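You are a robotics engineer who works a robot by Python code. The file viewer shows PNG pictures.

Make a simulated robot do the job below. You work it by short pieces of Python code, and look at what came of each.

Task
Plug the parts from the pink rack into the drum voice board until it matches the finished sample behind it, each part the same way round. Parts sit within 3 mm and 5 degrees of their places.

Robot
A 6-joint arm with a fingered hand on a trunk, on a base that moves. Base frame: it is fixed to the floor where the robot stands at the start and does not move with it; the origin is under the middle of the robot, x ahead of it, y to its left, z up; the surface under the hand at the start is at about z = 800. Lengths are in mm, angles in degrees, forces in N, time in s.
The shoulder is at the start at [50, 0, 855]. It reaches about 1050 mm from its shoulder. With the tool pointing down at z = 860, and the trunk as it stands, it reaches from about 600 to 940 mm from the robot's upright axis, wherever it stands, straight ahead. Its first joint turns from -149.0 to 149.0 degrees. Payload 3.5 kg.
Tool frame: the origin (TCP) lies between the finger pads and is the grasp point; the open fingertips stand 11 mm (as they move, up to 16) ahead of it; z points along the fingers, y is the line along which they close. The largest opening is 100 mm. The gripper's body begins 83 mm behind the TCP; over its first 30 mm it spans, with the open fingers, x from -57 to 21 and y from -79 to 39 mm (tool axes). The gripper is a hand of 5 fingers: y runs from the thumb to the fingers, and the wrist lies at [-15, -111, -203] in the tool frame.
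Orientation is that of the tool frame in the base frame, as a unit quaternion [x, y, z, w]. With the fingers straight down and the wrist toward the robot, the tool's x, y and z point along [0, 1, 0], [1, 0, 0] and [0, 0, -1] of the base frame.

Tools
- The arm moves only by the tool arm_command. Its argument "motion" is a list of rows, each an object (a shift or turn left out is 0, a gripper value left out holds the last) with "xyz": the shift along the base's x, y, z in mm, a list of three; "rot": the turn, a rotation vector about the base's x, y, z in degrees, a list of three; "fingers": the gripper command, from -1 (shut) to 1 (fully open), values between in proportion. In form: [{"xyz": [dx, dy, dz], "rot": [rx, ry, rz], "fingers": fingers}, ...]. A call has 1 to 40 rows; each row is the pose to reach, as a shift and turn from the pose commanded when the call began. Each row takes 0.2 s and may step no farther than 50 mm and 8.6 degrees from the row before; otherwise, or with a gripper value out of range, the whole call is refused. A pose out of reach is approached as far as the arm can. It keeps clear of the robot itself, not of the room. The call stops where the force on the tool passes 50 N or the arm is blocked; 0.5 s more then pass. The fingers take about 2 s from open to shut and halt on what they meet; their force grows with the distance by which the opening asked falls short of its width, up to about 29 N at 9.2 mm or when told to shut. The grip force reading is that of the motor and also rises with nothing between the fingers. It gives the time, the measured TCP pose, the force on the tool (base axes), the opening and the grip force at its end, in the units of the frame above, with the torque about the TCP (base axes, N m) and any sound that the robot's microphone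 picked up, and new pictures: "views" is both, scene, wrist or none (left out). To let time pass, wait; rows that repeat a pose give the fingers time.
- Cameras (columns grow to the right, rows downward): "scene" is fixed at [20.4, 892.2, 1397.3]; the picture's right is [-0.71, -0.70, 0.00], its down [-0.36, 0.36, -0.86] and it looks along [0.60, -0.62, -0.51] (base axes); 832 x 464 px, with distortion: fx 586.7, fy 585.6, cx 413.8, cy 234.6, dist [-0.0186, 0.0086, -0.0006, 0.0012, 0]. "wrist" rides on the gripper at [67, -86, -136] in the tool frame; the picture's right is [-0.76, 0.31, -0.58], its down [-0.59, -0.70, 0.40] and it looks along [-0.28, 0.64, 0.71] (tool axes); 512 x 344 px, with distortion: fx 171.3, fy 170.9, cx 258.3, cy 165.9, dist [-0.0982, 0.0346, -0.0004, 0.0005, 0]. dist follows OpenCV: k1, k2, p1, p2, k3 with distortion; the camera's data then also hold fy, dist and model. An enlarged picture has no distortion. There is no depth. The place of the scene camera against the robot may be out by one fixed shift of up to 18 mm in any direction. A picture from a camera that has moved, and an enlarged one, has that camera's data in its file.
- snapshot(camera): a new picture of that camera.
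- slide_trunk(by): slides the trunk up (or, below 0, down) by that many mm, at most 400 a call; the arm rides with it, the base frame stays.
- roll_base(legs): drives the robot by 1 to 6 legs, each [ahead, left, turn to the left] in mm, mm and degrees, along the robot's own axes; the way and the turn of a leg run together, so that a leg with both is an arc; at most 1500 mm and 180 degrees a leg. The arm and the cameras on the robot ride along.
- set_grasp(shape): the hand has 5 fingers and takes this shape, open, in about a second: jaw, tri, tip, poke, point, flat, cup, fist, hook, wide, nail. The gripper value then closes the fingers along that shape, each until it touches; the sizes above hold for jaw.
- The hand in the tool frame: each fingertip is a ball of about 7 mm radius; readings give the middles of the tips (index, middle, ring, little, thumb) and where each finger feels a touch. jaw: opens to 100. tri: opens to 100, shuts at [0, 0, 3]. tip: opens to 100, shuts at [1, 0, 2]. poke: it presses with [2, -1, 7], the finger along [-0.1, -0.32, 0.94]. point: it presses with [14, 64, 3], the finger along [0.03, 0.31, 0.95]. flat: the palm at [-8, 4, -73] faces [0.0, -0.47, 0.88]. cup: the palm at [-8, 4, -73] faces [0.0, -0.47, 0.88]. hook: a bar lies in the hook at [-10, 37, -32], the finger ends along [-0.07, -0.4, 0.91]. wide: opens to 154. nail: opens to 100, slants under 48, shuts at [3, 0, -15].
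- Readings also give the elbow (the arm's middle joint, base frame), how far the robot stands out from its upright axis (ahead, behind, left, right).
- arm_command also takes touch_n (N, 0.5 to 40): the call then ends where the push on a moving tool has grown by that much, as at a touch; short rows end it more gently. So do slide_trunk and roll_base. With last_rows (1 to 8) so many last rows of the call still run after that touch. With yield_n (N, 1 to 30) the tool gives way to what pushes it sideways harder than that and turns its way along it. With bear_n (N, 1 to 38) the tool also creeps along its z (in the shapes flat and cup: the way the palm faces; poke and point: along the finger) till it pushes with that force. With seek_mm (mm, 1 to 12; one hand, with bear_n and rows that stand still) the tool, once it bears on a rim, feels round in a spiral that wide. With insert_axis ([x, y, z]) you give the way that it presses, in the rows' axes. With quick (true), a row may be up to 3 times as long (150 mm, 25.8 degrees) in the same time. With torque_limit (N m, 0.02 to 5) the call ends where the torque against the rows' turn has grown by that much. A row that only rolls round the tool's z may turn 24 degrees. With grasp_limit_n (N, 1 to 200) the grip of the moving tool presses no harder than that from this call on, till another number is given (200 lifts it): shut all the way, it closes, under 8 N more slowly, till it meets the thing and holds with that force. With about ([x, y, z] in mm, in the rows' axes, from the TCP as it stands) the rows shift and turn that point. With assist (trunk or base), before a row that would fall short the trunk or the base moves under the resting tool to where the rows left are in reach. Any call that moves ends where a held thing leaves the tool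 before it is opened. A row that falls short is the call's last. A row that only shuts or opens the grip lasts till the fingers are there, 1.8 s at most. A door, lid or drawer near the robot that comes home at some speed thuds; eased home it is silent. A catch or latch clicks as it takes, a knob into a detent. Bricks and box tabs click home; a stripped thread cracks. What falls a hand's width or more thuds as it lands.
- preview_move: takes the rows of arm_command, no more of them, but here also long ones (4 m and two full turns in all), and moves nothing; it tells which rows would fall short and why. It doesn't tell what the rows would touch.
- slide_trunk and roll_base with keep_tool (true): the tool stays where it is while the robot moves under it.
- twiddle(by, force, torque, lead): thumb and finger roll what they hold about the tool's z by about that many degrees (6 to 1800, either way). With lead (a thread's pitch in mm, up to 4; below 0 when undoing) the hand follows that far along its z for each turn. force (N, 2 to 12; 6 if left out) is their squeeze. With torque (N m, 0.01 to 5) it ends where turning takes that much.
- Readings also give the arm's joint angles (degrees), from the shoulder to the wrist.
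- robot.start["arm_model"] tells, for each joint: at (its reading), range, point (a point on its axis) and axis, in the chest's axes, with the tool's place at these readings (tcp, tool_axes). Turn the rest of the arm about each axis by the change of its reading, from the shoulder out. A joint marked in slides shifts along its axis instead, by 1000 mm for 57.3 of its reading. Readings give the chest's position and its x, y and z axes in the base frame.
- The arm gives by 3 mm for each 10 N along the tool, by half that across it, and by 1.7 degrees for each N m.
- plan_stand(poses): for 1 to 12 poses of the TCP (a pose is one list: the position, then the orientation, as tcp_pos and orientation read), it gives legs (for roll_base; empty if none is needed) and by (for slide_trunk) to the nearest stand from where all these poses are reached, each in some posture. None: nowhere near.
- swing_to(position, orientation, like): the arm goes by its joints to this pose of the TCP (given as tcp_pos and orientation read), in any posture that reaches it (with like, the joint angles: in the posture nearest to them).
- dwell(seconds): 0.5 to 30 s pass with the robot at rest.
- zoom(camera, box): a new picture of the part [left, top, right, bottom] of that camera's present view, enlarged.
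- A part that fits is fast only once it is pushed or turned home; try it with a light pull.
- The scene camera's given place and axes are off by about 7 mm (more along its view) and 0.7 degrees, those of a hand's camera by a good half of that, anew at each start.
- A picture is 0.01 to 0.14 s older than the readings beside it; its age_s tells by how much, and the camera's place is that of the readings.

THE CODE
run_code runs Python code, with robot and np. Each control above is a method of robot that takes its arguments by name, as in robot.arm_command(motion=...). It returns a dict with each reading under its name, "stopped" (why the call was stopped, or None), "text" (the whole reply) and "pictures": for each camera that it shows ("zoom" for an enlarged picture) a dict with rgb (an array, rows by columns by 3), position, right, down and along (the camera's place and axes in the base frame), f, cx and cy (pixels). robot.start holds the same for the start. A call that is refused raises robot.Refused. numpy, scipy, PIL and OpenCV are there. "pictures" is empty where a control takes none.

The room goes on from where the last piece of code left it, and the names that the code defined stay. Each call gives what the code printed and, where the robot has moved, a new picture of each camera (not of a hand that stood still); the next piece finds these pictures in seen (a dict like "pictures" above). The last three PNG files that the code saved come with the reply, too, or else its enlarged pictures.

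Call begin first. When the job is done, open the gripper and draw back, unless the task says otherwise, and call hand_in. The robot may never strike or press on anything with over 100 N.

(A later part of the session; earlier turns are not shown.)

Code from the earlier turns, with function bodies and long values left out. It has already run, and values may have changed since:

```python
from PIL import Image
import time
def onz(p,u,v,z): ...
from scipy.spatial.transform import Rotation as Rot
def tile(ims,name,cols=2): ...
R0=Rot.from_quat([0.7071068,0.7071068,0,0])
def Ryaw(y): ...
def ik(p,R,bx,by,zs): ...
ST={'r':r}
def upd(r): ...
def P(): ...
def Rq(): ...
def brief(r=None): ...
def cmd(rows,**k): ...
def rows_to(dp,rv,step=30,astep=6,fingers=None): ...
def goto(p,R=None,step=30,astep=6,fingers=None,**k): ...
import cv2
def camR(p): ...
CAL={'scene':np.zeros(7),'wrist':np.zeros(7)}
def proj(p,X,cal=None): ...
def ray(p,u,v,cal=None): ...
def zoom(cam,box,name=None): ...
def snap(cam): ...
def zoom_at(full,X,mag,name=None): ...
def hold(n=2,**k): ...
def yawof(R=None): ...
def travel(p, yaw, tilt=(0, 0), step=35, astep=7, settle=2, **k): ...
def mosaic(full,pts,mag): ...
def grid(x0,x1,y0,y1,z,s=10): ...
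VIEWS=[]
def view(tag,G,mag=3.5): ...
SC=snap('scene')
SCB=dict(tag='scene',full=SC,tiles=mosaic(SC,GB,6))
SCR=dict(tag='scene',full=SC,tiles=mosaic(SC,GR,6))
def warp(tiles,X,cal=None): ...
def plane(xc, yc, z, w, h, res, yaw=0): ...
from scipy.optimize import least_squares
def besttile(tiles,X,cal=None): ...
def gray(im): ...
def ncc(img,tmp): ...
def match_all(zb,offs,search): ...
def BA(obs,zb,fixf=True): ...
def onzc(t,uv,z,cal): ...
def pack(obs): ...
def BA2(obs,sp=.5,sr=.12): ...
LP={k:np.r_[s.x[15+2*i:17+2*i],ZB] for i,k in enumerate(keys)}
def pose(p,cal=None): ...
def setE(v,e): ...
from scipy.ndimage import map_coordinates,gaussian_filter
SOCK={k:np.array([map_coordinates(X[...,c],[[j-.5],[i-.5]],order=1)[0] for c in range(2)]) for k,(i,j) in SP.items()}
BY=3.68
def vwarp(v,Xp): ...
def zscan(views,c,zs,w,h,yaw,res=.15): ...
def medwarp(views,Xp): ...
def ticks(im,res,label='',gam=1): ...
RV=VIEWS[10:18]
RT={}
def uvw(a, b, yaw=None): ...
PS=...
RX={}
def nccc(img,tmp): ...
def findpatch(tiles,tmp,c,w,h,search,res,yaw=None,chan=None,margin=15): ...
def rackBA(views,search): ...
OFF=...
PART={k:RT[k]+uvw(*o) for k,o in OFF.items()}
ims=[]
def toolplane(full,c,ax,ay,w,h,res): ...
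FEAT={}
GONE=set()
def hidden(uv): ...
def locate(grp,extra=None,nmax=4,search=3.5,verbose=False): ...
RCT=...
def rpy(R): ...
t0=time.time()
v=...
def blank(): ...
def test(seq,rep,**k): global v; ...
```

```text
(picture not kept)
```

```python
A=np.array([v_['R'].inv().apply(np.array(v_['full']['position'])-v_['p']) for v_ in VIEWS]);print(A.mean(0),A.std(0))
A=np.array([v_['R'].inv().apply(pose(v_['full'])[0]-v_['p']) for v_ in VIEWS]);print(A[:10].mean(0),A[:10].std(0),A[10:].mean(0),A[10:].std(0))
PCT=A[:10].mean(0)
_locate=locate
def locate(*a,**k):
    v=_locate(*a,**k);o,R,_=pose(v['full']);v['Rt']=Rot.from_matrix(R@RCT.T);v['true']=o-v['Rt'].apply(PCT);return v
v=locate('board',nmax=2)
test([(0,0,0)]+[(.5,0,0)]*4+[(-.5,0,0)]*3+[(0,.5,0)]*3+[(0,-.5,0)]*3+[(0,0,-3)]*2+[(0,0,3)]*2,3)
blank()
```

```text
[  66.189  -86.285 -136.648] [1.012 1.507 0.926]
[  70.409  -89.601 -137.149] [0.873 1.267 0.534] [  69.221  -89.653 -137.864] [1.267 1.894 0.381]
rep 3 {}
(0, 0, 0) dt 0.7 read [0. 0. 0.] true [0.   0.03 0.01] [-0.03 -0.06  3.55] [-11.3, 85.0, 0.0, 6.9, -6.7, -48.5, 11.3] [-174.8, 383.6, 1103.5]
(0.5, 0, 0) dt 0.7 read [0. 0. 0.] true [ 0.01 -0.03  0.01] [-0.03 -0.07  3.55] [-11.3, 85.0, 0.0, 6.9, -6.7, -48.5, 11.3] [-174.8, 383.6, 1103.5]
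(0.5, 0, 0) dt 0.9 read [0.7 0.8 0.9] true [0.16 0.13 1.02] [ 0.03 -0.18  3.58] [-11.3, 85.1, 0.0, 6.9, -6.7, -48.6, 11.3] [-174.8, 383.6, 1103.5]
(0.5, 0, 0) dt 0.7 read [0.4 0.2 0. ] true [ 0.4   0.23 -0.07] [ 0.03 -0.18  3.58] [-11.4, 85.1, 0.0, 6.9, -6.7, -48.6, 11.4] [-174.8, 383.6, 1103.5]
(0.5, 0, 0) dt 0.7 read [ 1.7 -2.2 -0.4] true [ 1.01 -0.61 -0.08] [-0.01 -0.08  3.55] [-11.3, 85.1, 0.0, 6.9, -6.7, -48.6, 11.3] [-174.8, 383.6, 1103.5]
(-0.5, 0, 0) dt 0.7 read [-1.9  2.4 -0.2] true [-0.52  0.85 -0.12] [ 0.   -0.07  3.56] [-11.4, 85.1, 0.0, 6.9, -6.8, -48.6, 11.4] [-174.8, 383.6, 1103.5]
(-0.5, 0, 0) dt 0.7 read [-1.7 -1.3  1. ] true [-1.03  0.22 -0.07] [ 0.01 -0.06  3.56] [-11.4, 85.1, 0.0, 6.9, -6.8, -48.5, 11.4] [-174.8, 383.6, 1103.5]
(-0.5, 0, 0) dt 0.7 read [ 0.4 -0.2 -1.5] true [-0.54 -0.59 -0.  ] [ 0.02 -0.14  3.57] [-11.4, 85.1, 0.0, 6.8, -6.7, -48.5, 11.4] [-174.8, 383.6, 1103.5]
(0, 0.5, 0) dt 0.7 read [0.  0.  0.1] true [0.   0.02 0.01] [ 0.01 -0.13  3.57] [-11.4, 85.1, 0.0, 6.8, -6.7, -48.5, 11.4] [-174.8, 383.6, 1103.5]
(0, 0.5, 0) dt 0.7 read [1.7 1.7 0.9] true [ 0.26  1.56 -0.09] [-0.04 -0.08  3.56] [-11.5, 85.1, 0.0, 6.9, -6.9, -48.6, 11.6] [-174.8, 383.6, 1103.5]
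(0, 0.5, 0) dt 0.7 read [0.4 0.1 0.5] true [0.41 0.12 0.47] [ 0.03 -0.04  3.55] [-11.5, 85.1, 0.0, 6.9, -6.9, -48.6, 11.6] [-174.8, 383.6, 1103.5]
(0, -0.5, 0) dt 0.7 read [-0.5 -0.6  0. ] true [-0.58 -0.54  0.06] [-0.07 -0.16  3.55] [-11.5, 85.1, 0.0, 6.8, -6.8, -48.6, 11.5] [-174.8, 383.6, 1103.5]
(0, -0.5, 0) dt 0.7 read [0. 0. 0.] true [-0.    0.01  0.01] [-0.08 -0.15  3.55] [-11.5, 85.1, 0.0, 6.8, -6.8, -48.6, 11.5] [-174.8, 383.6, 1103.5]
(0, -0.5, 0) dt 0.7 read [-0.8 -1.1 -0.4] true [ 0.96 -0.69 -0.1 ] [ 0.03 -0.09  3.56] [-11.4, 85.1, 0.0, 6.9, -6.8, -48.6, 11.4] [-174.8, 383.6, 1103.5]
(0, 0, -3) dt 0.7 read [ 1.2  0.4 -2.8] true [ 0.34  0.08 -3.05] [ 0.1  -0.07  3.57] [-11.4, 84.8, 0.0, 6.9, -6.8, -48.3, 11.5] [-174.8, 383.6, 1103.5]
(0, 0, -3) dt 0.7 read [-1.4 -0.8 -3.1] true [-0.5  -0.6  -3.11] [ 0.01 -0.02  3.53] [-11.3, 84.6, 0.0, 6.9, -6.8, -48.0, 11.4] [-174.8, 383.6, 1103.5]
(0, 0, 3) dt 0.7 read [0.3 0.5 3.8] true [0.15 0.14 3.03] [ 0.01 -0.08  3.55] [-11.4, 84.8, 0.0, 6.9, -6.8, -48.3, 11.4] [-174.8, 383.6, 1103.5]
(0, 0, 3) dt 0.7 read [ 0.9 -0.7  2.3] true [-0.13 -0.26  3.08] [ 0.05 -0.01  3.55] [-11.3, 85.1, 0.0, 6.9, -6.7, -48.6, 11.3] [-174.8, 383.6, 1103.5]
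at 180 s; pictures: scene, wrist, z.png
```

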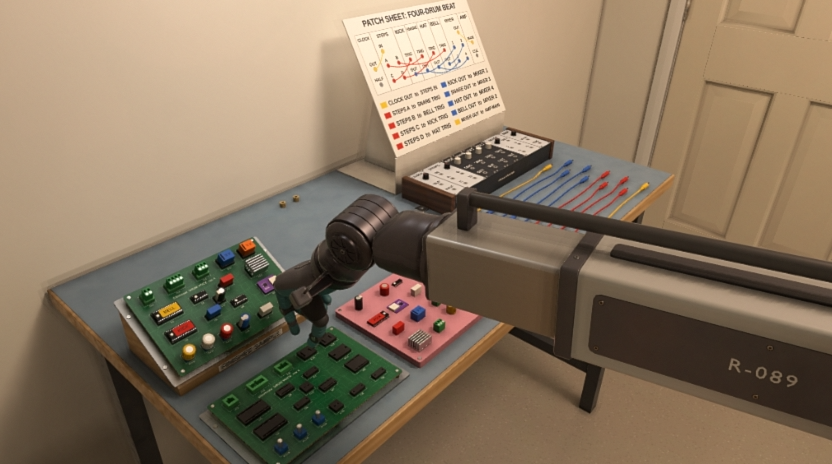

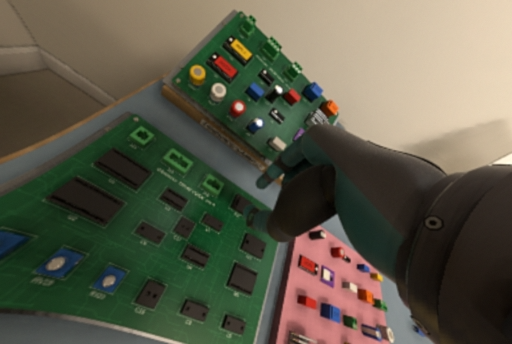

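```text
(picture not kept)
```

```python
PCT=np.array([70.2,-89.6,-137.2])
def circ(im,t,X,r,col=(255,0,0),sc=1):
    o,R,_=pose(t);d=X-o;L=np.linalg.norm(d);d/=L;a=np.cross(d,[0,0,1.]);a/=np.linalg.norm(a);b=np.cross(d,a)
    th=np.linspace(0,2*np.pi,40);uv=proj(t,X+r*(np.cos(th)[:,None]*a+np.sin(th)[:,None]*b))
    for u,v in uv: cv2.circle(im,(int(round((u+.5)*sc-.5)),int(round((v+.5)*sc-.5))),1,col,-1)
def gam(im,g=.65): return (255*(im/255.)**g).astype(np.uint8)
def wz(v,X,mag=6):
    z=zoom_at(v['full'],X,mag);z['E']=v['full']['E'];return z
ims=[];FT=[]
cmd([{'fingers':-.7}]*2)
for yaw in (94,49,4):
    travel((545,580,860),yaw);hold(3);v=locate('board');T=lambda q:v['true']+v['Rt'].apply(q)
    print(v['true'],rpy(v['Rt']),v['n'],ST['r']['gripper_width'],ST['r']['fingertips'][0],ST['r']['fingertips'][4])
    for z,sc in ((zoom_at(SC,T([0,0,-3]),9),1),(wz(v,T([0,0,0]),6),1.33)):
        im=cv2.resize(gam(z['rgb']),None,fx=sc,fy=sc);circ(im,z,T([.7,14.4,3]),6.75,sc=sc);circ(im,z,T([0,-15.3,3]),7.7,(255,255,0),sc);ims.append(im);FT.append((z,v['true'],v['Rt']))
tile(ims,'a')
```

```text
[542.669 578.507 859.224] [-0.313  0.426 93.963] 16 14.7 [0.9, 14.0, 2.6] [0.9, -15.9, 2.6]
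[546.355 579.37  860.029] [ 0.11  -0.173 49.261] 19 14.7 [0.9, 14.0, 2.6] [0.9, -15.9, 2.6]
[544.092 579.469 859.929] [-0.113  0.027  3.575] 18 14.7 [0.9, 14.0, 2.6] [0.9, -15.9, 2.6]
at 191 s; pictures: scene, wrist, a.png
```

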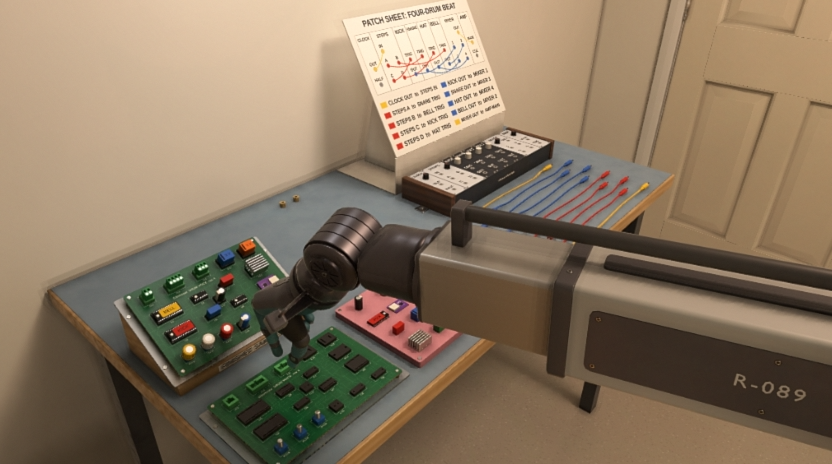

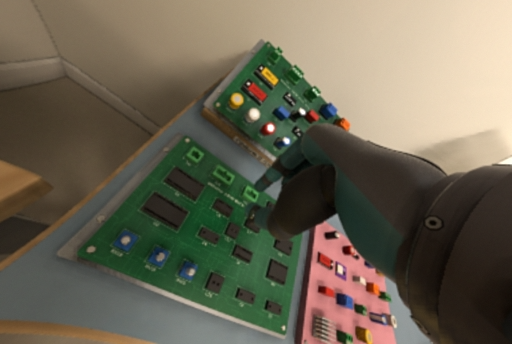

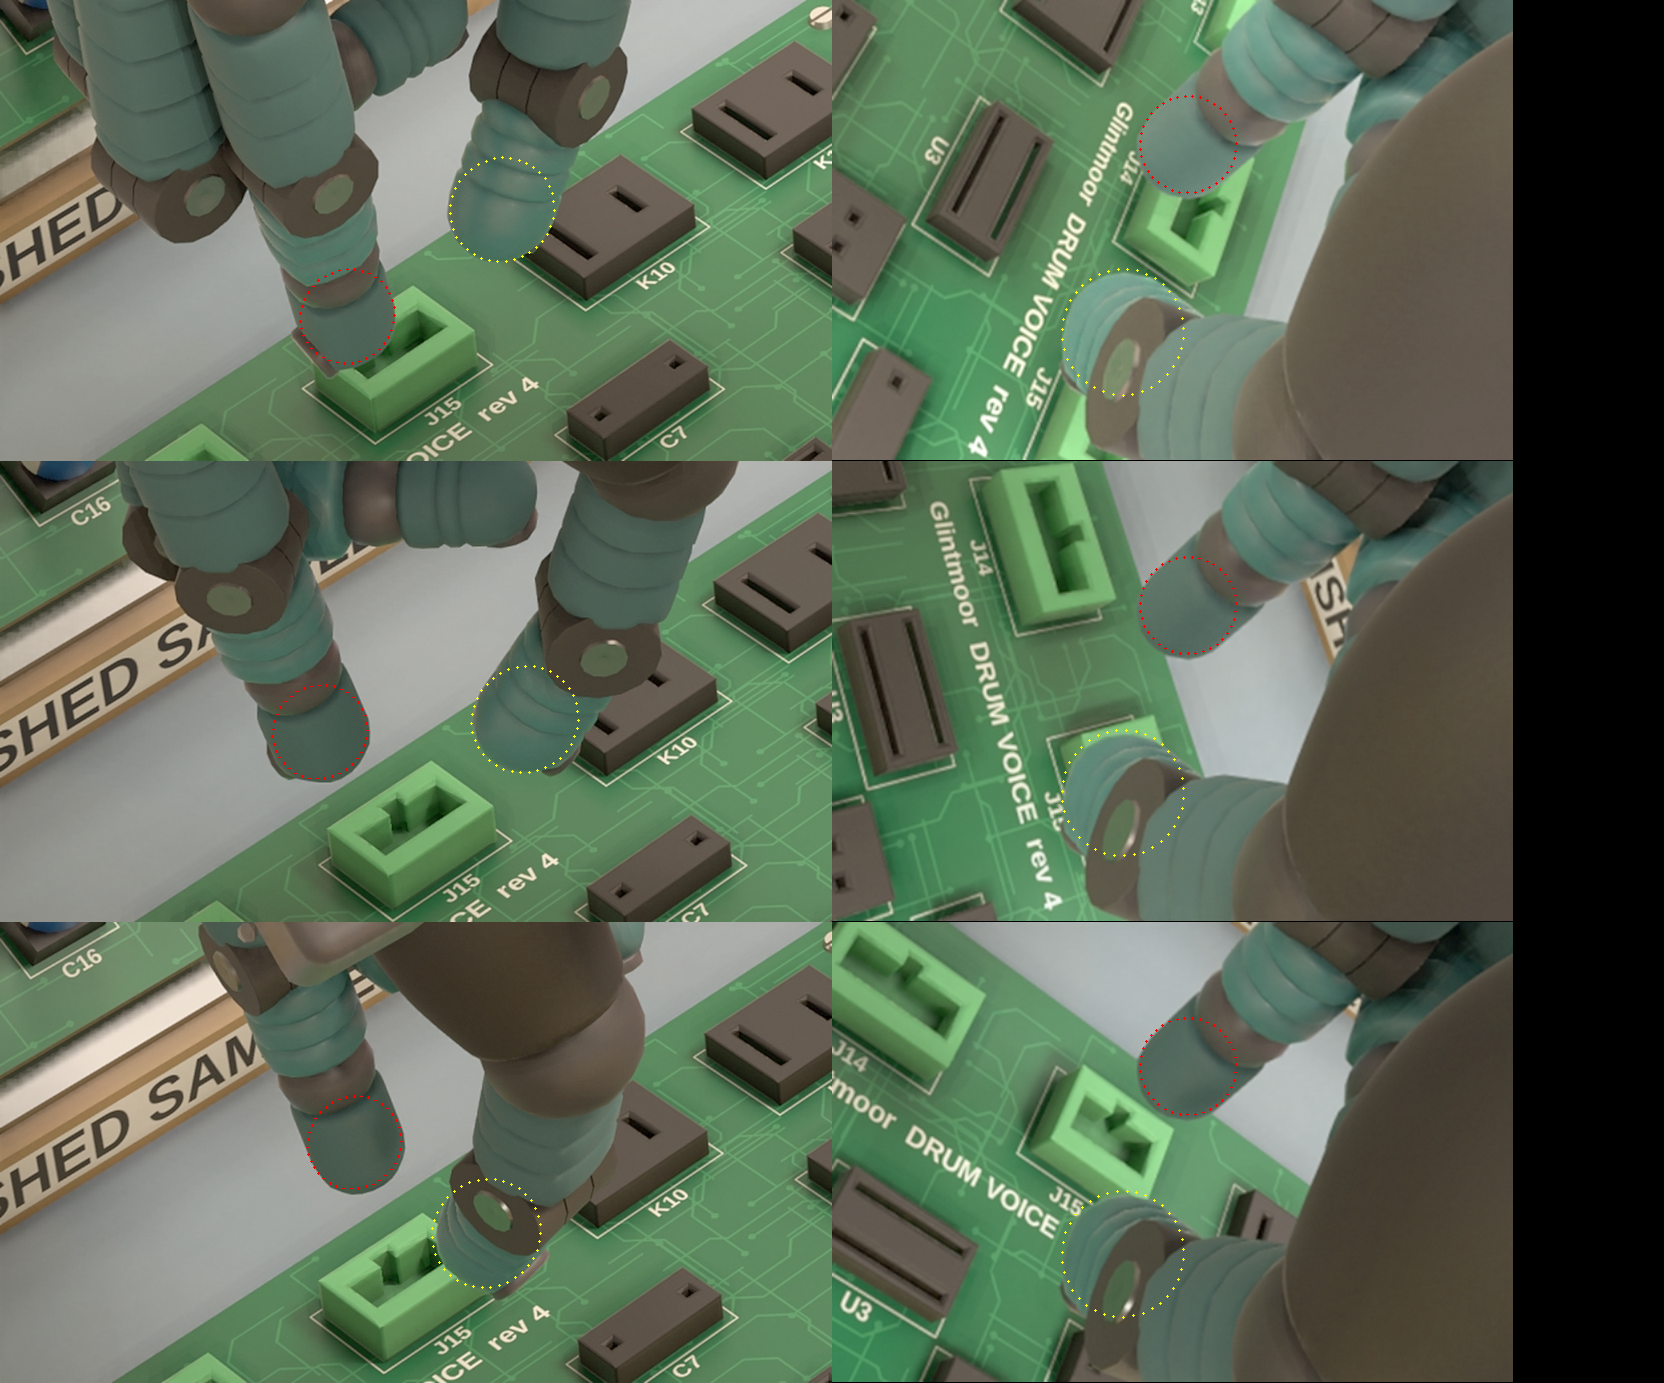

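```python
GX=np.array([.3,-.3,0])   # middle of the pinch in the tool frame
def fw(w): return float(np.clip(w/50-1,-1,1))
def move(d,rv=(0,0,0),step=30,rep=2,**k):
    rows=rows_to(d,rv,step);return cmd(rows+[rows[-1]]*rep,**k)
def servo(target,Rt,grp,tol=.35,n=5,quiet=False):
    target=np.array(target,float)
    for i in range(n+1):
        v=locate(grp);e=target-v['true'];rv=(Rt*v['Rt'].inv()).as_rotvec(degrees=True)
        if v['n']<2 or v['rms']>.15: raise RuntimeError(f"bad fix {v['n']} {v['rms']}")
        if (np.hypot(*e[:2])<tol and abs(e[2])<.5 and np.linalg.norm(rv)<.45) or i==n: break
        if np.linalg.norm(e)>8: raise RuntimeError(f'far {e}')
        g=1 if np.linalg.norm(e[:2])>1 else .7;d=e*[g,g,1];rv=rv if np.linalg.norm(rv)>.25 else rv*0
        row={'xyz':d.tolist(),'rot':rv.tolist()}
        pre=[{'xyz':(d+[0,0,1.6]).tolist(),'rot':rv.tolist()}]*2 if np.linalg.norm(d)<1.3 else []
        cmd(pre+[row]*3)
    if not quiet: print('servo',i,'err',e.round(2),rv.round(2),'n',v['n'],round(v['rms'],3))
    ST['v']=v;return v
def boxpts(L,W,H):
    return np.array([[sx*L/2,sy*W/2,-h] for h in (0,H) for sx,sy in ((-1,-1),(1,-1),(1,1),(-1,1))])
def boardR(yaw=None): # columns: right, up the board, z
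    return Rot.from_matrix(np.array([uvw(1,0,yaw),uvw(0,1,yaw),[0,0,1]]).T)
DIM=dict(Kblue=(20,15,15.2),Korange=(20,15,15.2),KICK=(36,13.5,4.6),BELL=(36,13.5,4.6),DIPa=(20,6.4,4.6),DIPb=(20,6.4,4.6),DAC=(30,22,1.6),HS=(28,22,15),T2=(10.2,12,14.2),T3=(15.2,12,14.2),T4=(20.3,12,14.2),Cblack=(12.6,12.6,21),Cblue=(12.6,12.6,21))
for k in ['Fred','Fblue','Fcream','Fyellow']: DIM[k]=(18,9,13.6);PART[k]=onz(SCR['full'],*proj(SCR['full'],PART[k]),825.1)
for k in ['Rknob','Yknob','Wknob']: DIM[k]=(16,16,16.2)
def outline(name):
    L,W,H=DIM[name];segs=[]
    if name[0]=='C' or 'knob' in name:
        th=np.linspace(0,2*np.pi,37)
        return np.concatenate([np.c_[L/2*np.cos(th),L/2*np.sin(th),np.full(37,-h)] for h in (0,H)])
    B=boxpts(L,W,H)
    for i,j in [(0,1),(1,2),(2,3),(3,0),(4,5),(5,6),(6,7),(7,4),(0,4),(1,5),(2,6),(3,7)]:
        n=int(np.linalg.norm(B[i]-B[j])/1.2)+2;segs.append(np.linspace(B[i],B[j],n))
    return np.concatenate(segs)
def dots(im,t,X,col,sc=1):
    for u,v in proj(t,X):
        i,j=int(round((u+.5)*sc-.5)),int(round((v+.5)*sc-.5))
        if 0<=j<im.shape[0]-1 and 0<=i<im.shape[1]-1: im[j,i]=col;im[j,i+1]=col
def look(v,name,c,Rp,extra=None,nm='a'):
    ims=[];X=c+Rp.apply(outline(name));mid=c-[0,0,DIM[name][2]/2+2]
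    for z,sc in ((zoom_at(SC,mid,12),1),(wz(v,mid,8),1.33)):
        im=cv2.resize(gam(z['rgb'],.75),None,fx=sc,fy=sc);dots(im,z,X,(255,0,255),sc)
        if extra is not None: dots(im,z,extra,(0,255,255),sc)
        ims.append(im[:,110:-110] if sc==1 else im[:,40:-40])
    if nm: tile(ims,nm)
    return ims
def approach(name,yaw,depth,openw,off=(0,0),hover=14):
    c=PART[name]+uvw(*off);R=Ryaw(yaw);tg=c-R.apply(GX)+[0,0,3-depth]
    p=P()
    if p[2]<862: move([0,0,865-p[2]],rep=0)
    cmd([{'fingers':fw(openw)}])
    travel([tg[0],tg[1],866],yaw,settle=0);travel(tg+[0,0,hover+6],yaw)
    v=servo(tg+[0,0,hover],R,'rack');ST['tg']=tg;return v
v=approach('Kblue',BY,4.5,24)
r=move([0,0,ST['tg'][2]-v['true'][2]],step=4,touch_n=5);print(brief())
v=locate('rack',verbose=True);print(v['true']-ST['tg'],rpy(v['Rt']))
look(v,'Kblue',PART['Kblue'],boardR());
```

```text
servo 4 err [ 0.14  0.22 -0.18] [0.09 0.06 0.14] n 3 0.026
t=200.5 p=[516.0, 356.9, 825.5] rpy=[-0.16, 0.01, 3.65] F=[-1.2, -0.2, -0.6] w=22.8 gf=0.1 stop=None
[('Cblack', 0.97), ('KICK', 0.98), ('s1', 0.73)]
[ 0.655 -0.432 -0.428] [-0.071 -0.046  3.592]
at 201 s; pictures: scene, wrist, a.png
```

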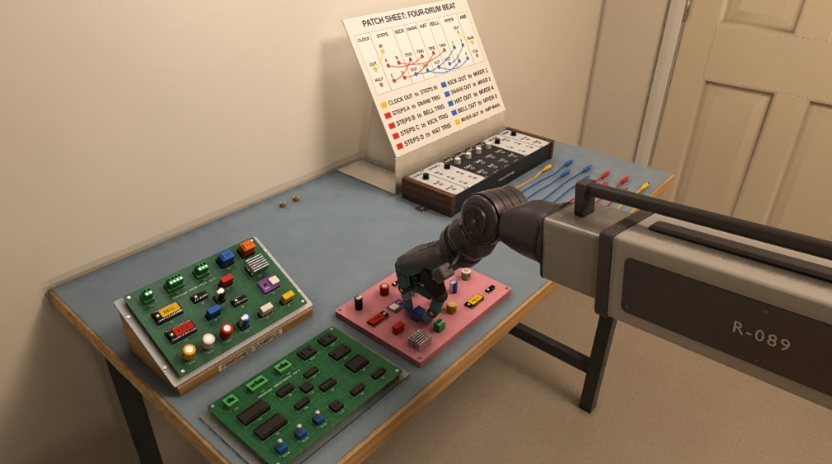

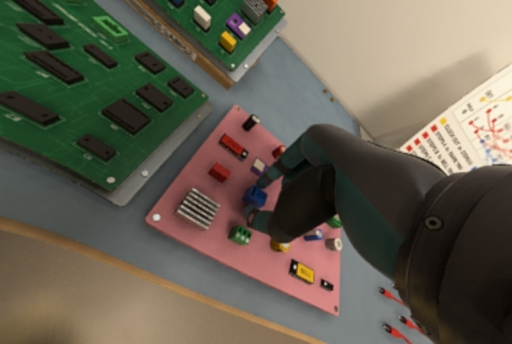

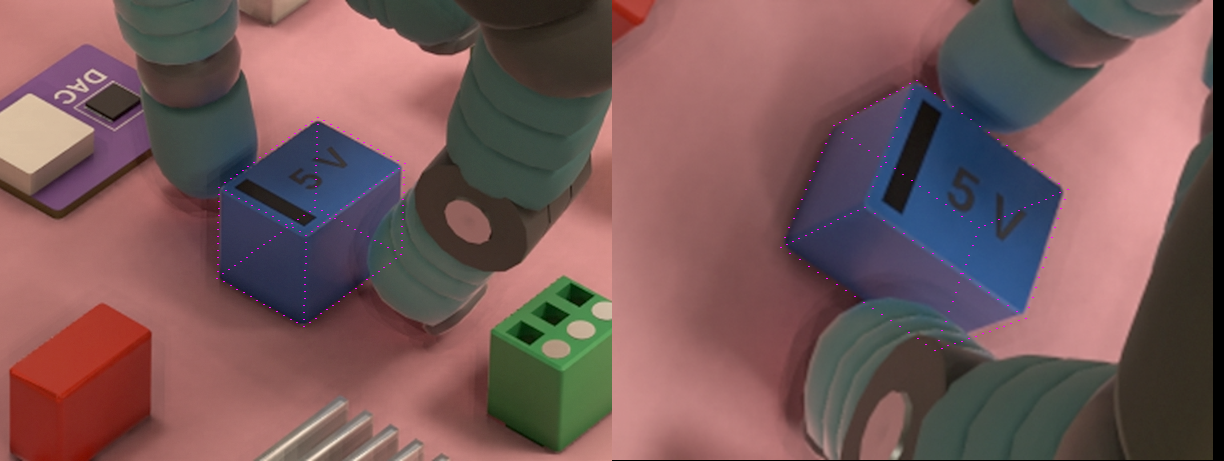

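```python
HP=np.array([(250,165),(300,120),(512,150),(512,344),(415,344),(395,280),(345,225),(290,250),(238,238),(238,200),(262,198)],np.float32)
def hidden(uv): return cv2.pointPolygonTest(HP,(float(uv[0]),float(uv[1])),False)>=0
c=PART['DAC']+uvw(7,1.5);FEAT['DAC']=dict(X=c,tmp=medwarp(RV+[SCR],plane(*c,11,14,.15,BY)),chan=None,thr=.75,grp='rack')
v0=locate(None,verbose=True);print(v0['true']-ST['tg'],v0['rms'])
r=cmd([{'fingers':-1}]*2,grasp_limit_n=15);print(r['text'])
r=hold(5);print(brief(),r['fingertips'])
v1=locate(None);print(v1['true']-ST['tg'],rpy(v1['Rt']))
i1=look(v1,'Kblue',PART['Kblue'],boardR(),nm=None)
HELD=dict(name='Kblue',c=v0['Rt'].inv().apply(PART['Kblue']-v0['true']),R=v0['Rt'].inv()*boardR())
for dz in (2,3,10):
    r=move([0,0,dz],step=2);print(brief())
GONE.add('Kblue')
v=locate(None)
def heldpose(v): return v['true']+v['Rt'].apply(HELD['c']),v['Rt']*HELD['R']
tile(i1+look(v,'Kblue',*heldpose(v),nm=None),'a');print(HELD['c'])
```

```text
[('LJ15', 0.98), ('LK10', 0.98), ('LK11', 0.97), ('LVO', 0.98), ('Lrev', 0.99), ('LC7', 0.98), ('LH12', 0.97), ('Cblack', 0.97), ('Wknob', 0.9), ('KICK', 0.99), ('BELL', 0.98), ('DIPb', 0.99), ('Kblue', 0.83), ('s1', 0.71), ('s3', 0.72)]
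[ 0.392 -0.522 -0.207] 0.04678019287132429
time_s: 202.6
tcp_pos: [516.0, 356.9, 825.7]
orientation: [0.684, 0.729, -0.001, 0.001]
wrist_force: [0.4, 1.3, 0.6]
mean force: [-0.02, 0.2, -0.11]
moment: [0.01, -0.04, -0.03]
gripper_width: 15.5
gripper_force: 0.1
shape: tip
fingertips: [[1.3, 15.3, 2.8], [-9.1, -11.6, -33.3], [-24.3, -16.5, -41.7], [-33.2, -16.0, -48.9], [-0.2, -16.1, 2.9]]
joint angles: [6.0, 82.0, 0.0, 3.4, 7.4, -45.6, -12.2]
elbow: [307.6, 342.6, 1041.7]
joints allow a turn about the tool's z of: [140.0, -130.0]
trunk travel left (down, up): [-598.0, 112.0]
robot x, y, heading: [-176.1, 383.6, 1.2]
stands out: [733.0, 327.0, 314.0, 310.0]
chest position: [-174.9, 383.1, 1103.5]
chest axes: [[0.9999, 0.0129, 0.0007], [-0.0129, 0.9999, -0.0006], [-0.0007, 0.0006, 1.0]]
t=204.1 p=[516.9, 355.8, 825.4] rpy=[-0.08, 0.08, 3.56] F=[-0.1, -2.8, 0.3] w=12.0 gf=15.3 stop=None [[3.8, 11.3, 2.7], [-7.5, -16.4, -46.2], [-24.1, -19.9, -53.3], [-31.3, -17.9, -61.1], [0.8, -11.9, 1.5]]
[ 0.46  -1.496  0.105] [-0.222 -0.068  3.4  ]
t=204.8 p=[516.2, 355.3, 827.1] rpy=[-0.08, 0.08, 3.65] F=[0.2, 0.3, -0.4] w=9.2 gf=15.2 stop=None
t=205.7 p=[518.2, 356.4, 830.8] rpy=[-0.08, 0.08, 3.65] F=[-0.7, -0.6, 0.0] w=9.1 gf=14.7 stop=None
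t=207.2 p=[516.8, 356.8, 838.6] rpy=[-0.16, 0.17, 3.65] F=[0.0, -0.1, 0.1] w=9.1 gf=15.5 stop=None
[ 0.837 -0.659 -1.711]
at 207 s; pictures: scene, wrist, a.png
```

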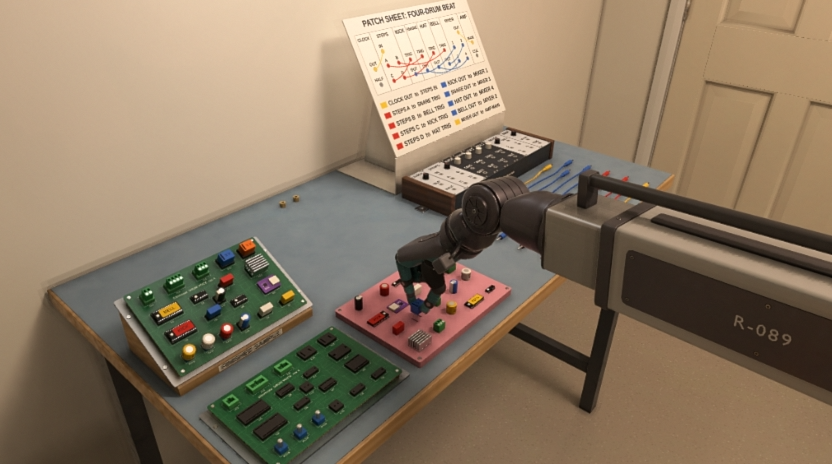

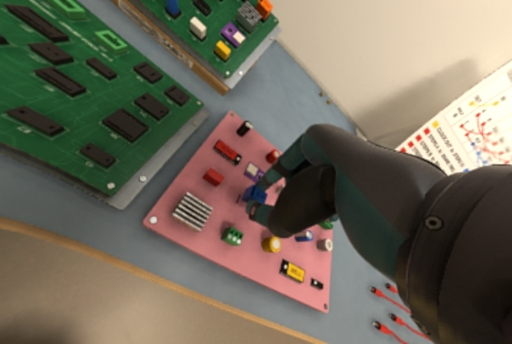

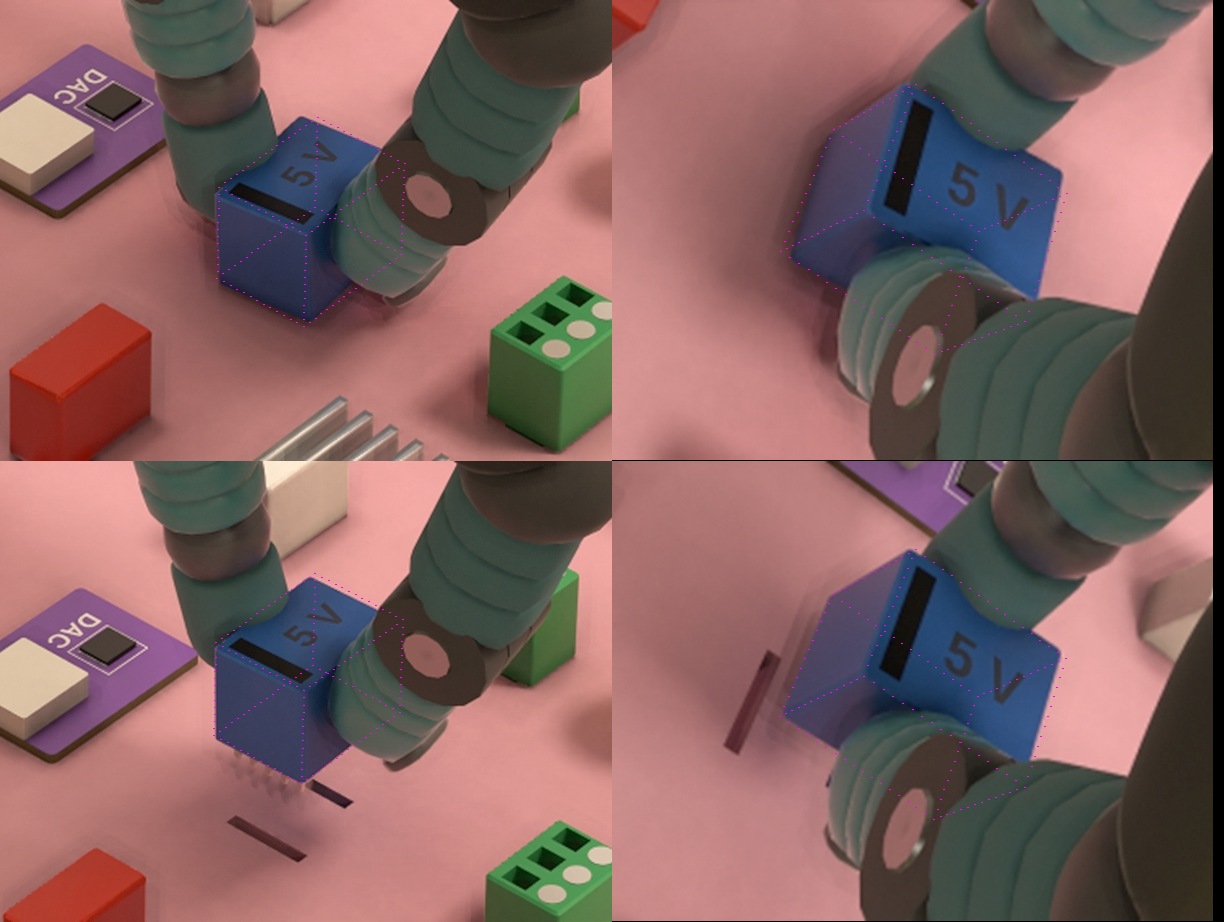

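```python
from scipy.optimize import minimize
def seg(p,q,n1,n2=None,w=1,s=.7):
    p=np.array(p,float);q=np.array(q,float);L=np.linalg.norm(q-p);n=max(2,int(L/s));t=(np.arange(n)+.5)/n;t=.04+.92*t
    X=p+t[:,None]*(q-p);T=np.tile((q-p)/L,(n,1));n2=n1 if n2 is None else n2
    return np.c_[X,T,np.tile(n1,(n,1)),np.tile(n2,(n,1)),np.full(n,w)]
UP=np.array([0,0,1.])
def rect(a0,a1,b0,b1,z=0,w=1):
    c=[(a0,b0,z),(a1,b0,z),(a1,b1,z),(a0,b1,z)];return [seg(c[i],c[(i+1)%4],UP,w=w) for i in range(4)]
def boxe(L,W,H,c=(0,0,0),bottom=True,vert=True,w=1):
    B=boxpts(L,W,H)+c;Ns=np.array([[0,-1,0],[1,0,0],[0,1,0],[-1,0,0.]]);E=[]
    for i in range(4):
        j=(i+1)%4;E.append(seg(B[i],B[j],UP,Ns[i],w))
        if bottom:E.append(seg(B[i+4],B[j+4],Ns[i],-UP,w))
        if vert:E.append(seg(B[i],B[i+4],Ns[i],Ns[i-1],w))
    return E
def circe(a,b,r,z=0,side=False,w=1,th0=0,th1=360):
    n=max(8,int(np.radians(th1-th0)*r/.6));th=np.radians(th0+(np.arange(n)+.5)*(th1-th0)/n);N=np.c_[np.cos(th),np.sin(th),0*th]
    n1=N if side else np.tile(UP,(n,1))
    return [np.c_[N*r+[a,b,z],np.c_[-np.sin(th),np.cos(th),0*th],n1,n1,np.full(n,w)]]
MODEL={};CYL={}
MODEL['Kblue']=boxe(20,15,15.1)+rect(-8.6,-6.2,-5.9,5.9);MODEL['Korange']=boxe(20,15,15.1)+rect(6.2,8.6,-5.9,5.9)
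def capsdist(o,X,p,q):
    # least distance between segment p-q and the sight lines from X to o
    ts=np.linspace(0,1,12);C=p+ts[:,None]*(q-p);D=o-X;D/=np.linalg.norm(D,axis=1)[:,None]
    V=C[None]-X[:,None];s=np.clip(np.einsum('nkj,nj->nk',V,D),0,None)
    return np.linalg.norm(V-s[...,None]*D[:,None],axis=2).min(1)
def fingercaps(ft,shape='tip'):
    ft=np.array(ft,float);i=ft[0];t=ft[4];A=np.array
    C=[(i,i+[0,7,-35],7.8),(t,t+[0,-14,-17],8.6),(t+[-8,-14,-17],t+[7,-14,-17],8.8),(t+[0,-14,-17],t+[0,-24,-55],10),(t+[0,-24,-62],A([5,-35,-90.]),15)]
    if shape=='tri': C.append((ft[1],ft[1]+[0,14,-35],7.8))
    return C
def shots(v,name,cams=('scene','wrist')):
    c,Rp=heldpose(v);mid=c-[0,0,DIM[name][2]/2+1];out=[];big=DIM[name][0]>25
    for cam in cams:
        z=zoom_at(SC,mid,10 if big else 12) if cam=='scene' else wz(v,mid,6.5 if big else 8)
        out.append(dict(z=z,p=v['true'],R=v['Rt'],ft=ST['r']['fingertips'],shape=ST['r']['shape']))
    return out
def edgeset(name,sh,c,Rp):
    M=np.concatenate(MODEL[name]);o=pose(sh['z'])[0];ot=sh['R'].inv().apply(o-sh['p']);op=Rp.inv().apply(ot-c)
    for r,z0,z1 in CYL.get(name,[]):
        d=np.array([op[0],op[1],0]);d/=np.linalg.norm(d);n=np.array([-d[1],d[0],0])
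        M=np.concatenate([M]+[seg(s*n*r+[0,0,z0],s*n*r+[0,0,z1],d) for s in(-1,1)])
    D=op-M[:,:3];D/=np.linalg.norm(D,axis=1)[:,None]
    vis=np.maximum((D*M[:,6:9]).sum(1),(D*M[:,9:12]).sum(1))>.08
    Xt=c+Rp.apply(M[:,:3])
    if sh.get('ft') is not None:
        for p,q,r in fingercaps(sh['ft'],sh['shape']): vis&=capsdist(ot,Xt,p,q)>r
    return M[vis]
def fitpose(name,S,c0,R0_,sp=1.5,sr=4,sig=(.6,.3,.15)):
    x=np.zeros(6);G=[]
    def cur(x): return c0+x[:3],R0_*Rot.from_rotvec(x[3:],degrees=True)
    for sg in sig:
        c,Rp=cur(x);D=[]
        for sh in S:
            z=sh['z'];o,Rc,s_=pose(z);ppm=z['f']/np.linalg.norm(sh['p']-o)
            im=(z['rgb']/255.)**.6;s=max(sg*ppm,1.)
            gx=np.stack([gaussian_filter(im[...,k],s,order=(0,1)) for k in range(3)],-1)*s;gy=np.stack([gaussian_filter(im[...,k],s,order=(1,0)) for k in range(3)],-1)*s
            M=edgeset(name,sh,c,Rp);W=lambda X,c,Rp,sh=sh:sh['p']+sh['R'].apply(c+Rp.apply(X))
            t=proj(z,W(M[:,:3]+.1*M[:,3:6],c,Rp))-proj(z,W(M[:,:3],c,Rp));ln=np.linalg.norm(t,axis=1);n=np.c_[-t[:,1],t[:,0]]/ln[:,None]
            A=Rc.T@sh['R'].as_matrix();b=Rc.T@(sh['p']-o)
            D.append((np.concatenate([gx,gy],-1).astype(np.float32),M,n,A,b,z['f']*s_,z['cx'],z['cy'],M[:,12]*np.clip(ln/(.1*ppm),0,1)))
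        def cost(x):
            c,Rp=cur(x);Rm=Rp.as_matrix();tot=0
            for g,M,n,A,b,f,cx,cy,w in D:
                Xc=(M[:,:3]@Rm.T+c)@A.T+b;u=np.clip(f*Xc[:,0]/Xc[:,2]+cx,0,g.shape[1]-1.01);v=np.clip(f*Xc[:,1]/Xc[:,2]+cy,0,g.shape[0]-1.01)
                i=u.astype(int);j=v.astype(int);a=(u-i)[:,None];bb=(v-j)[:,None]
                q=g[j,i]*(1-a)*(1-bb)+g[j,i+1]*a*(1-bb)+g[j+1,i]*(1-a)*bb+g[j+1,i+1]*a*bb
                m=np.linalg.norm(q[:,:3]*n[:,:1]+q[:,3:]*n[:,1:],axis=1);tot+=(w*np.log1p(m/.02)).sum()
            return -tot+((x[:3]/sp)**2).sum()+((x[3:]/sr)**2).sum()
        sc=np.array([1,1,1,5,5,5.])*sg
        res=minimize(lambda y:cost(x+y*sc),np.zeros(6),method='Nelder-Mead',options=dict(initial_simplex=np.r_[np.zeros((1,6)),np.eye(6)]*1.2,xatol=.02,fatol=.01,maxfev=1500))
        res=minimize(lambda y:cost(x+y*sc),res.x,method='BFGS',options=dict(eps=1e-2,maxiter=30));x=x+res.x*sc
    return (*cur(x),x,res.fun)
def show(name,S,c,Rp,nm='a',extra=None,cols=None,size=400):
    ims=[]
    for sh in S:
        z=sh['z'];sc=1 if z['cam']=='scene' else 1.33;im=cv2.resize(gam(z['rgb'],.7),None,fx=sc,fy=sc)
        X=sh['p']+sh['R'].apply(c+Rp.apply(edgeset(name,sh,c,Rp)[::2,:3]));dots(im,z,X,(255,0,255),sc)
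        if extra is not None: dots(im,z,extra,(0,255,255),sc)
        h,w=im.shape[:2];ims.append(im[max(0,(h-size)//2):(h+size)//2,(w-size)//2:(w+size)//2])
    if nm: tile(ims,nm,cols or len(ims))
    return ims
move([0,0,25],rep=0);travel((540,560,865),75,settle=0);travel((540,560,858),75);hold(2)
v=locate('board');print(brief(),v['n'],v['rms']);S=shots(v,'Kblue')
travel((*SOCK['K10'],850),BY);hold(2);v=locate('board');S+=shots(v,'Kblue');print(brief(),v['n'],v['rms'])
t0=time.time();c,Rp,x,fn=fitpose('Kblue',S,HELD['c'],HELD['R']);print(x,fn,time.time()-t0)
for sub in (S[:2],S[2:],[S[0],S[3]]): print(fitpose('Kblue',sub,HELD['c'],HELD['R'])[2])
show('Kblue',S,c,Rp);
```

```text
t=211.9 p=[539.1, 560.1, 859.7] rpy=[-0.1, -0.13, 75.07] F=[-0.7, -0.1, -0.7] w=9.3 gf=14.9 stop=None 19 0.01569484866388393
t=215.2 p=[570.2, 528.5, 851.2] rpy=[0.33, 0.15, 3.57] F=[-0.3, -1.0, -0.8] w=9.9 gf=14.9 stop=None 19 0.009170482220383747
[ 2.419 -0.073 -0.109 -0.132  7.128 -3.213] -528.6831980381407 16.155462980270386
[ 0.599  0.667  0.61  -0.611  6.176  7.222]
[ 1.898  0.743  0.859 -0.258  7.365 -2.946]
[ 2.421 -0.089 -0.416 -0.314  7.524 -2.864]
at 215 s; pictures: scene, wrist, a.png
```

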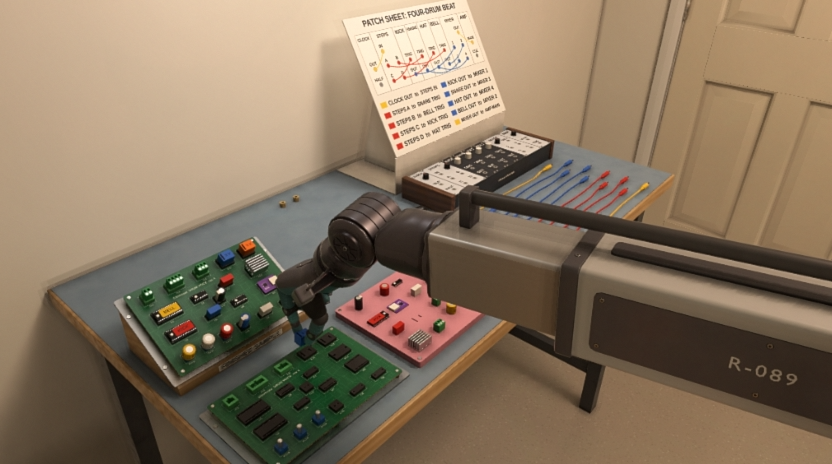

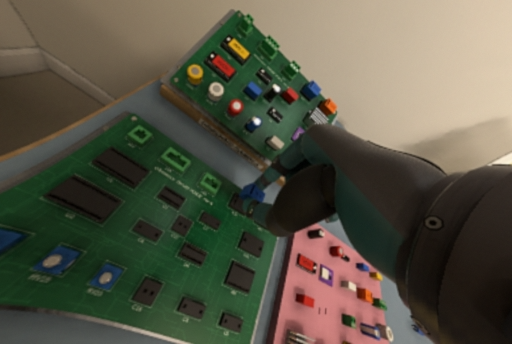

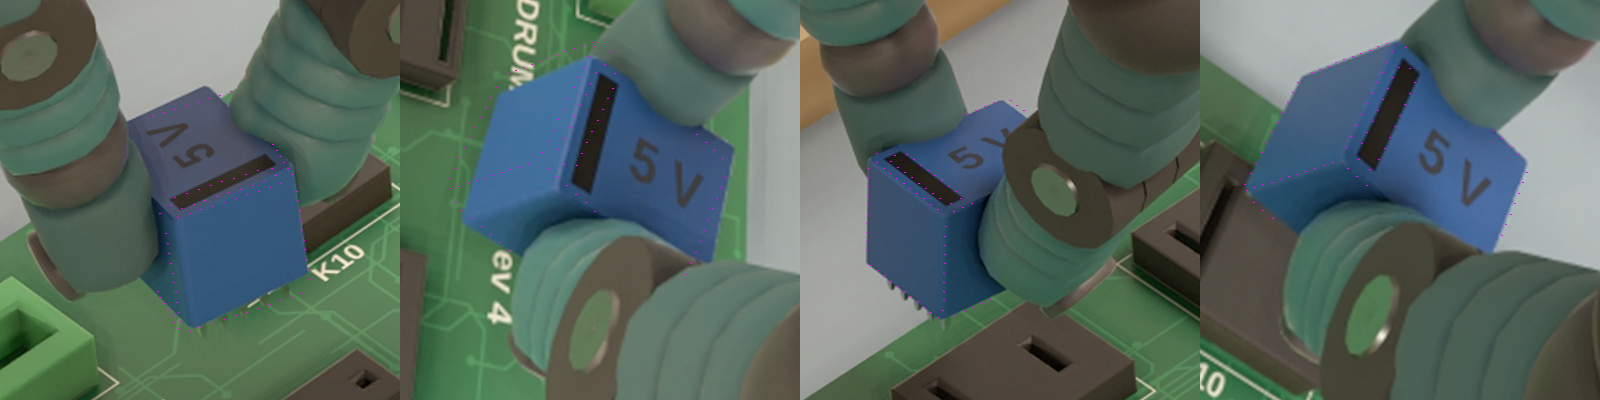

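```python
HELD0=dict(HELD)
def track(name,cams=('scene','wrist'),sig=(.6,.3,.15)):
    v=locate('board');S=shots(v,name,cams);c,Rp,x,fn=fitpose(name,S,HELD['c'],HELD['R'],sig=sig);HELD['c']=c;HELD['R']=Rp
    print('c',c.round(2),'r',(HELD0['R'].inv()*Rp).as_rotvec(degrees=True).round(1),round(fn),'w',ST['r']['gripper_width'],ST['r']['gripper_force'],ST['r']['fingertips'][0],ST['r']['fingertips'][4])
    ST['v']=v;return v,S
HELD['c']=c;HELD['R']=Rp;ims=[]
for act in [lambda:upd(robot.dwell(seconds=2)),lambda:move([0,0,-3]),lambda:move([3,0,0]),lambda:move([-3,0,3],[0,0,3])]:
    act();v,S=track('Kblue',sig=(.5,.2));ims+=show('Kblue',S,HELD['c'],HELD['R'],None)
tile(ims,'a',4)
```

```text
c [ 2.4  -0.01 -1.02] r [-0.5  7.  -0.8] -406 w 9.9 14.8 [4.8, 10.8, 3.6] [3.5, -13.4, 3.1]
c [ 2.4  -0.02 -1.03] r [-0.6  7.  -0.6] -413 w 9.9 15.2 [4.8, 10.8, 3.6] [3.5, -13.4, 3.1]
c [ 2.34  0.05 -0.91] r [-0.5  7.   0. ] -404 w 9.9 14.9 [4.8, 10.8, 3.6] [3.5, -13.4, 3.1]
c [ 2.45 -0.15 -1.17] r [-0.6  7.  -0.5] -422 w 9.9 15.3 [4.8, 10.8, 3.6] [3.5, -13.4, 3.1]
at 219 s; pictures: scene, wrist, a.png
```

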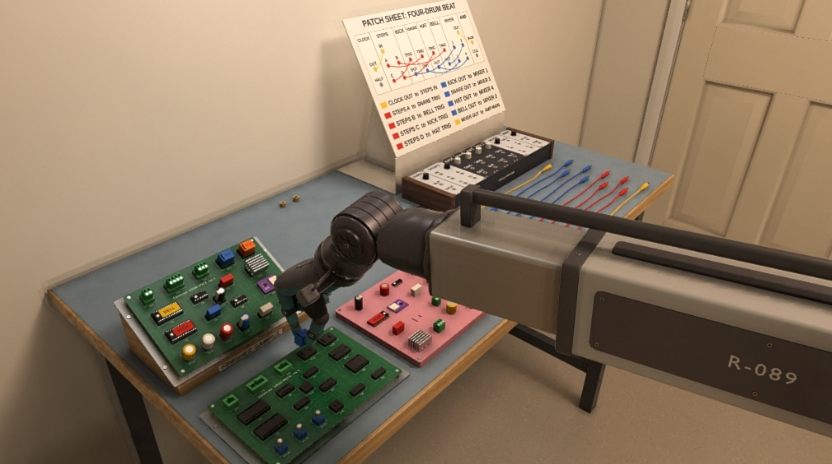

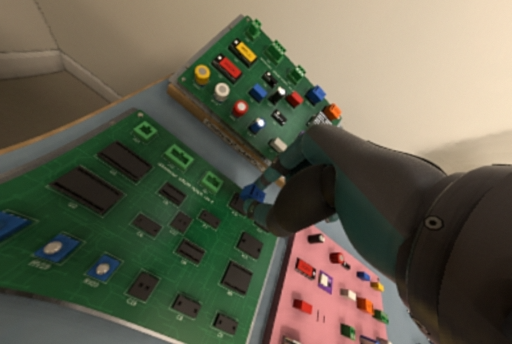

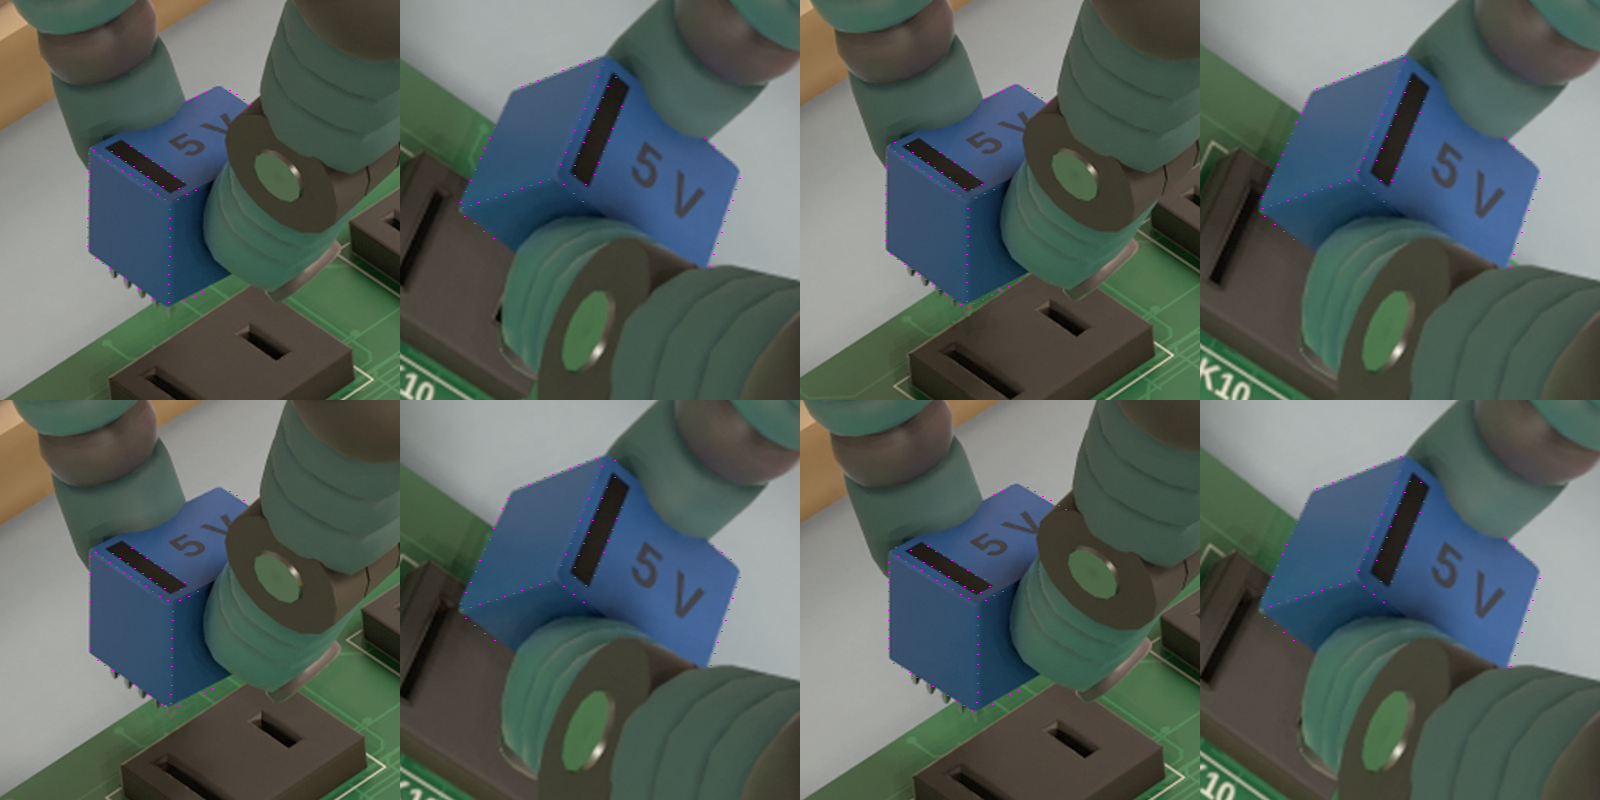

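```python
Sold=S
travel((560,540,856),70);hold(2);v=locate('board');S1=shots(v,'Kblue');print(ST['r']['fingertips'])
for sub in (S1,S1+Sold,[S1[0],Sold[1]]):
    c,Rp,x,fn=fitpose('Kblue',sub,HELD['c'],HELD['R'],sig=(.5,.25,.12));print(c,(HELD0['R'].inv()*Rp).as_rotvec(degrees=True),fn)
show('Kblue',S1+Sold,c,Rp);
```

```text
[[4.8, 10.8, 3.6], [-8.1, -15.4, -48.7], [-22.8, -18.8, -55.2], [-31.8, -17.1, -62.4], [3.5, -13.4, 3.1]]
[ 2.401 -0.067 -0.947] [-0.218  7.322 -0.647] -412.0378140659023
[ 2.367 -0.054 -0.956] [-0.388  7.147 -0.656] -767.2463572923459
[ 2.383 -0.075 -0.946] [-0.22   7.205 -0.672] -396.53345521952235
at 222 s; pictures: scene, wrist, a.png
```

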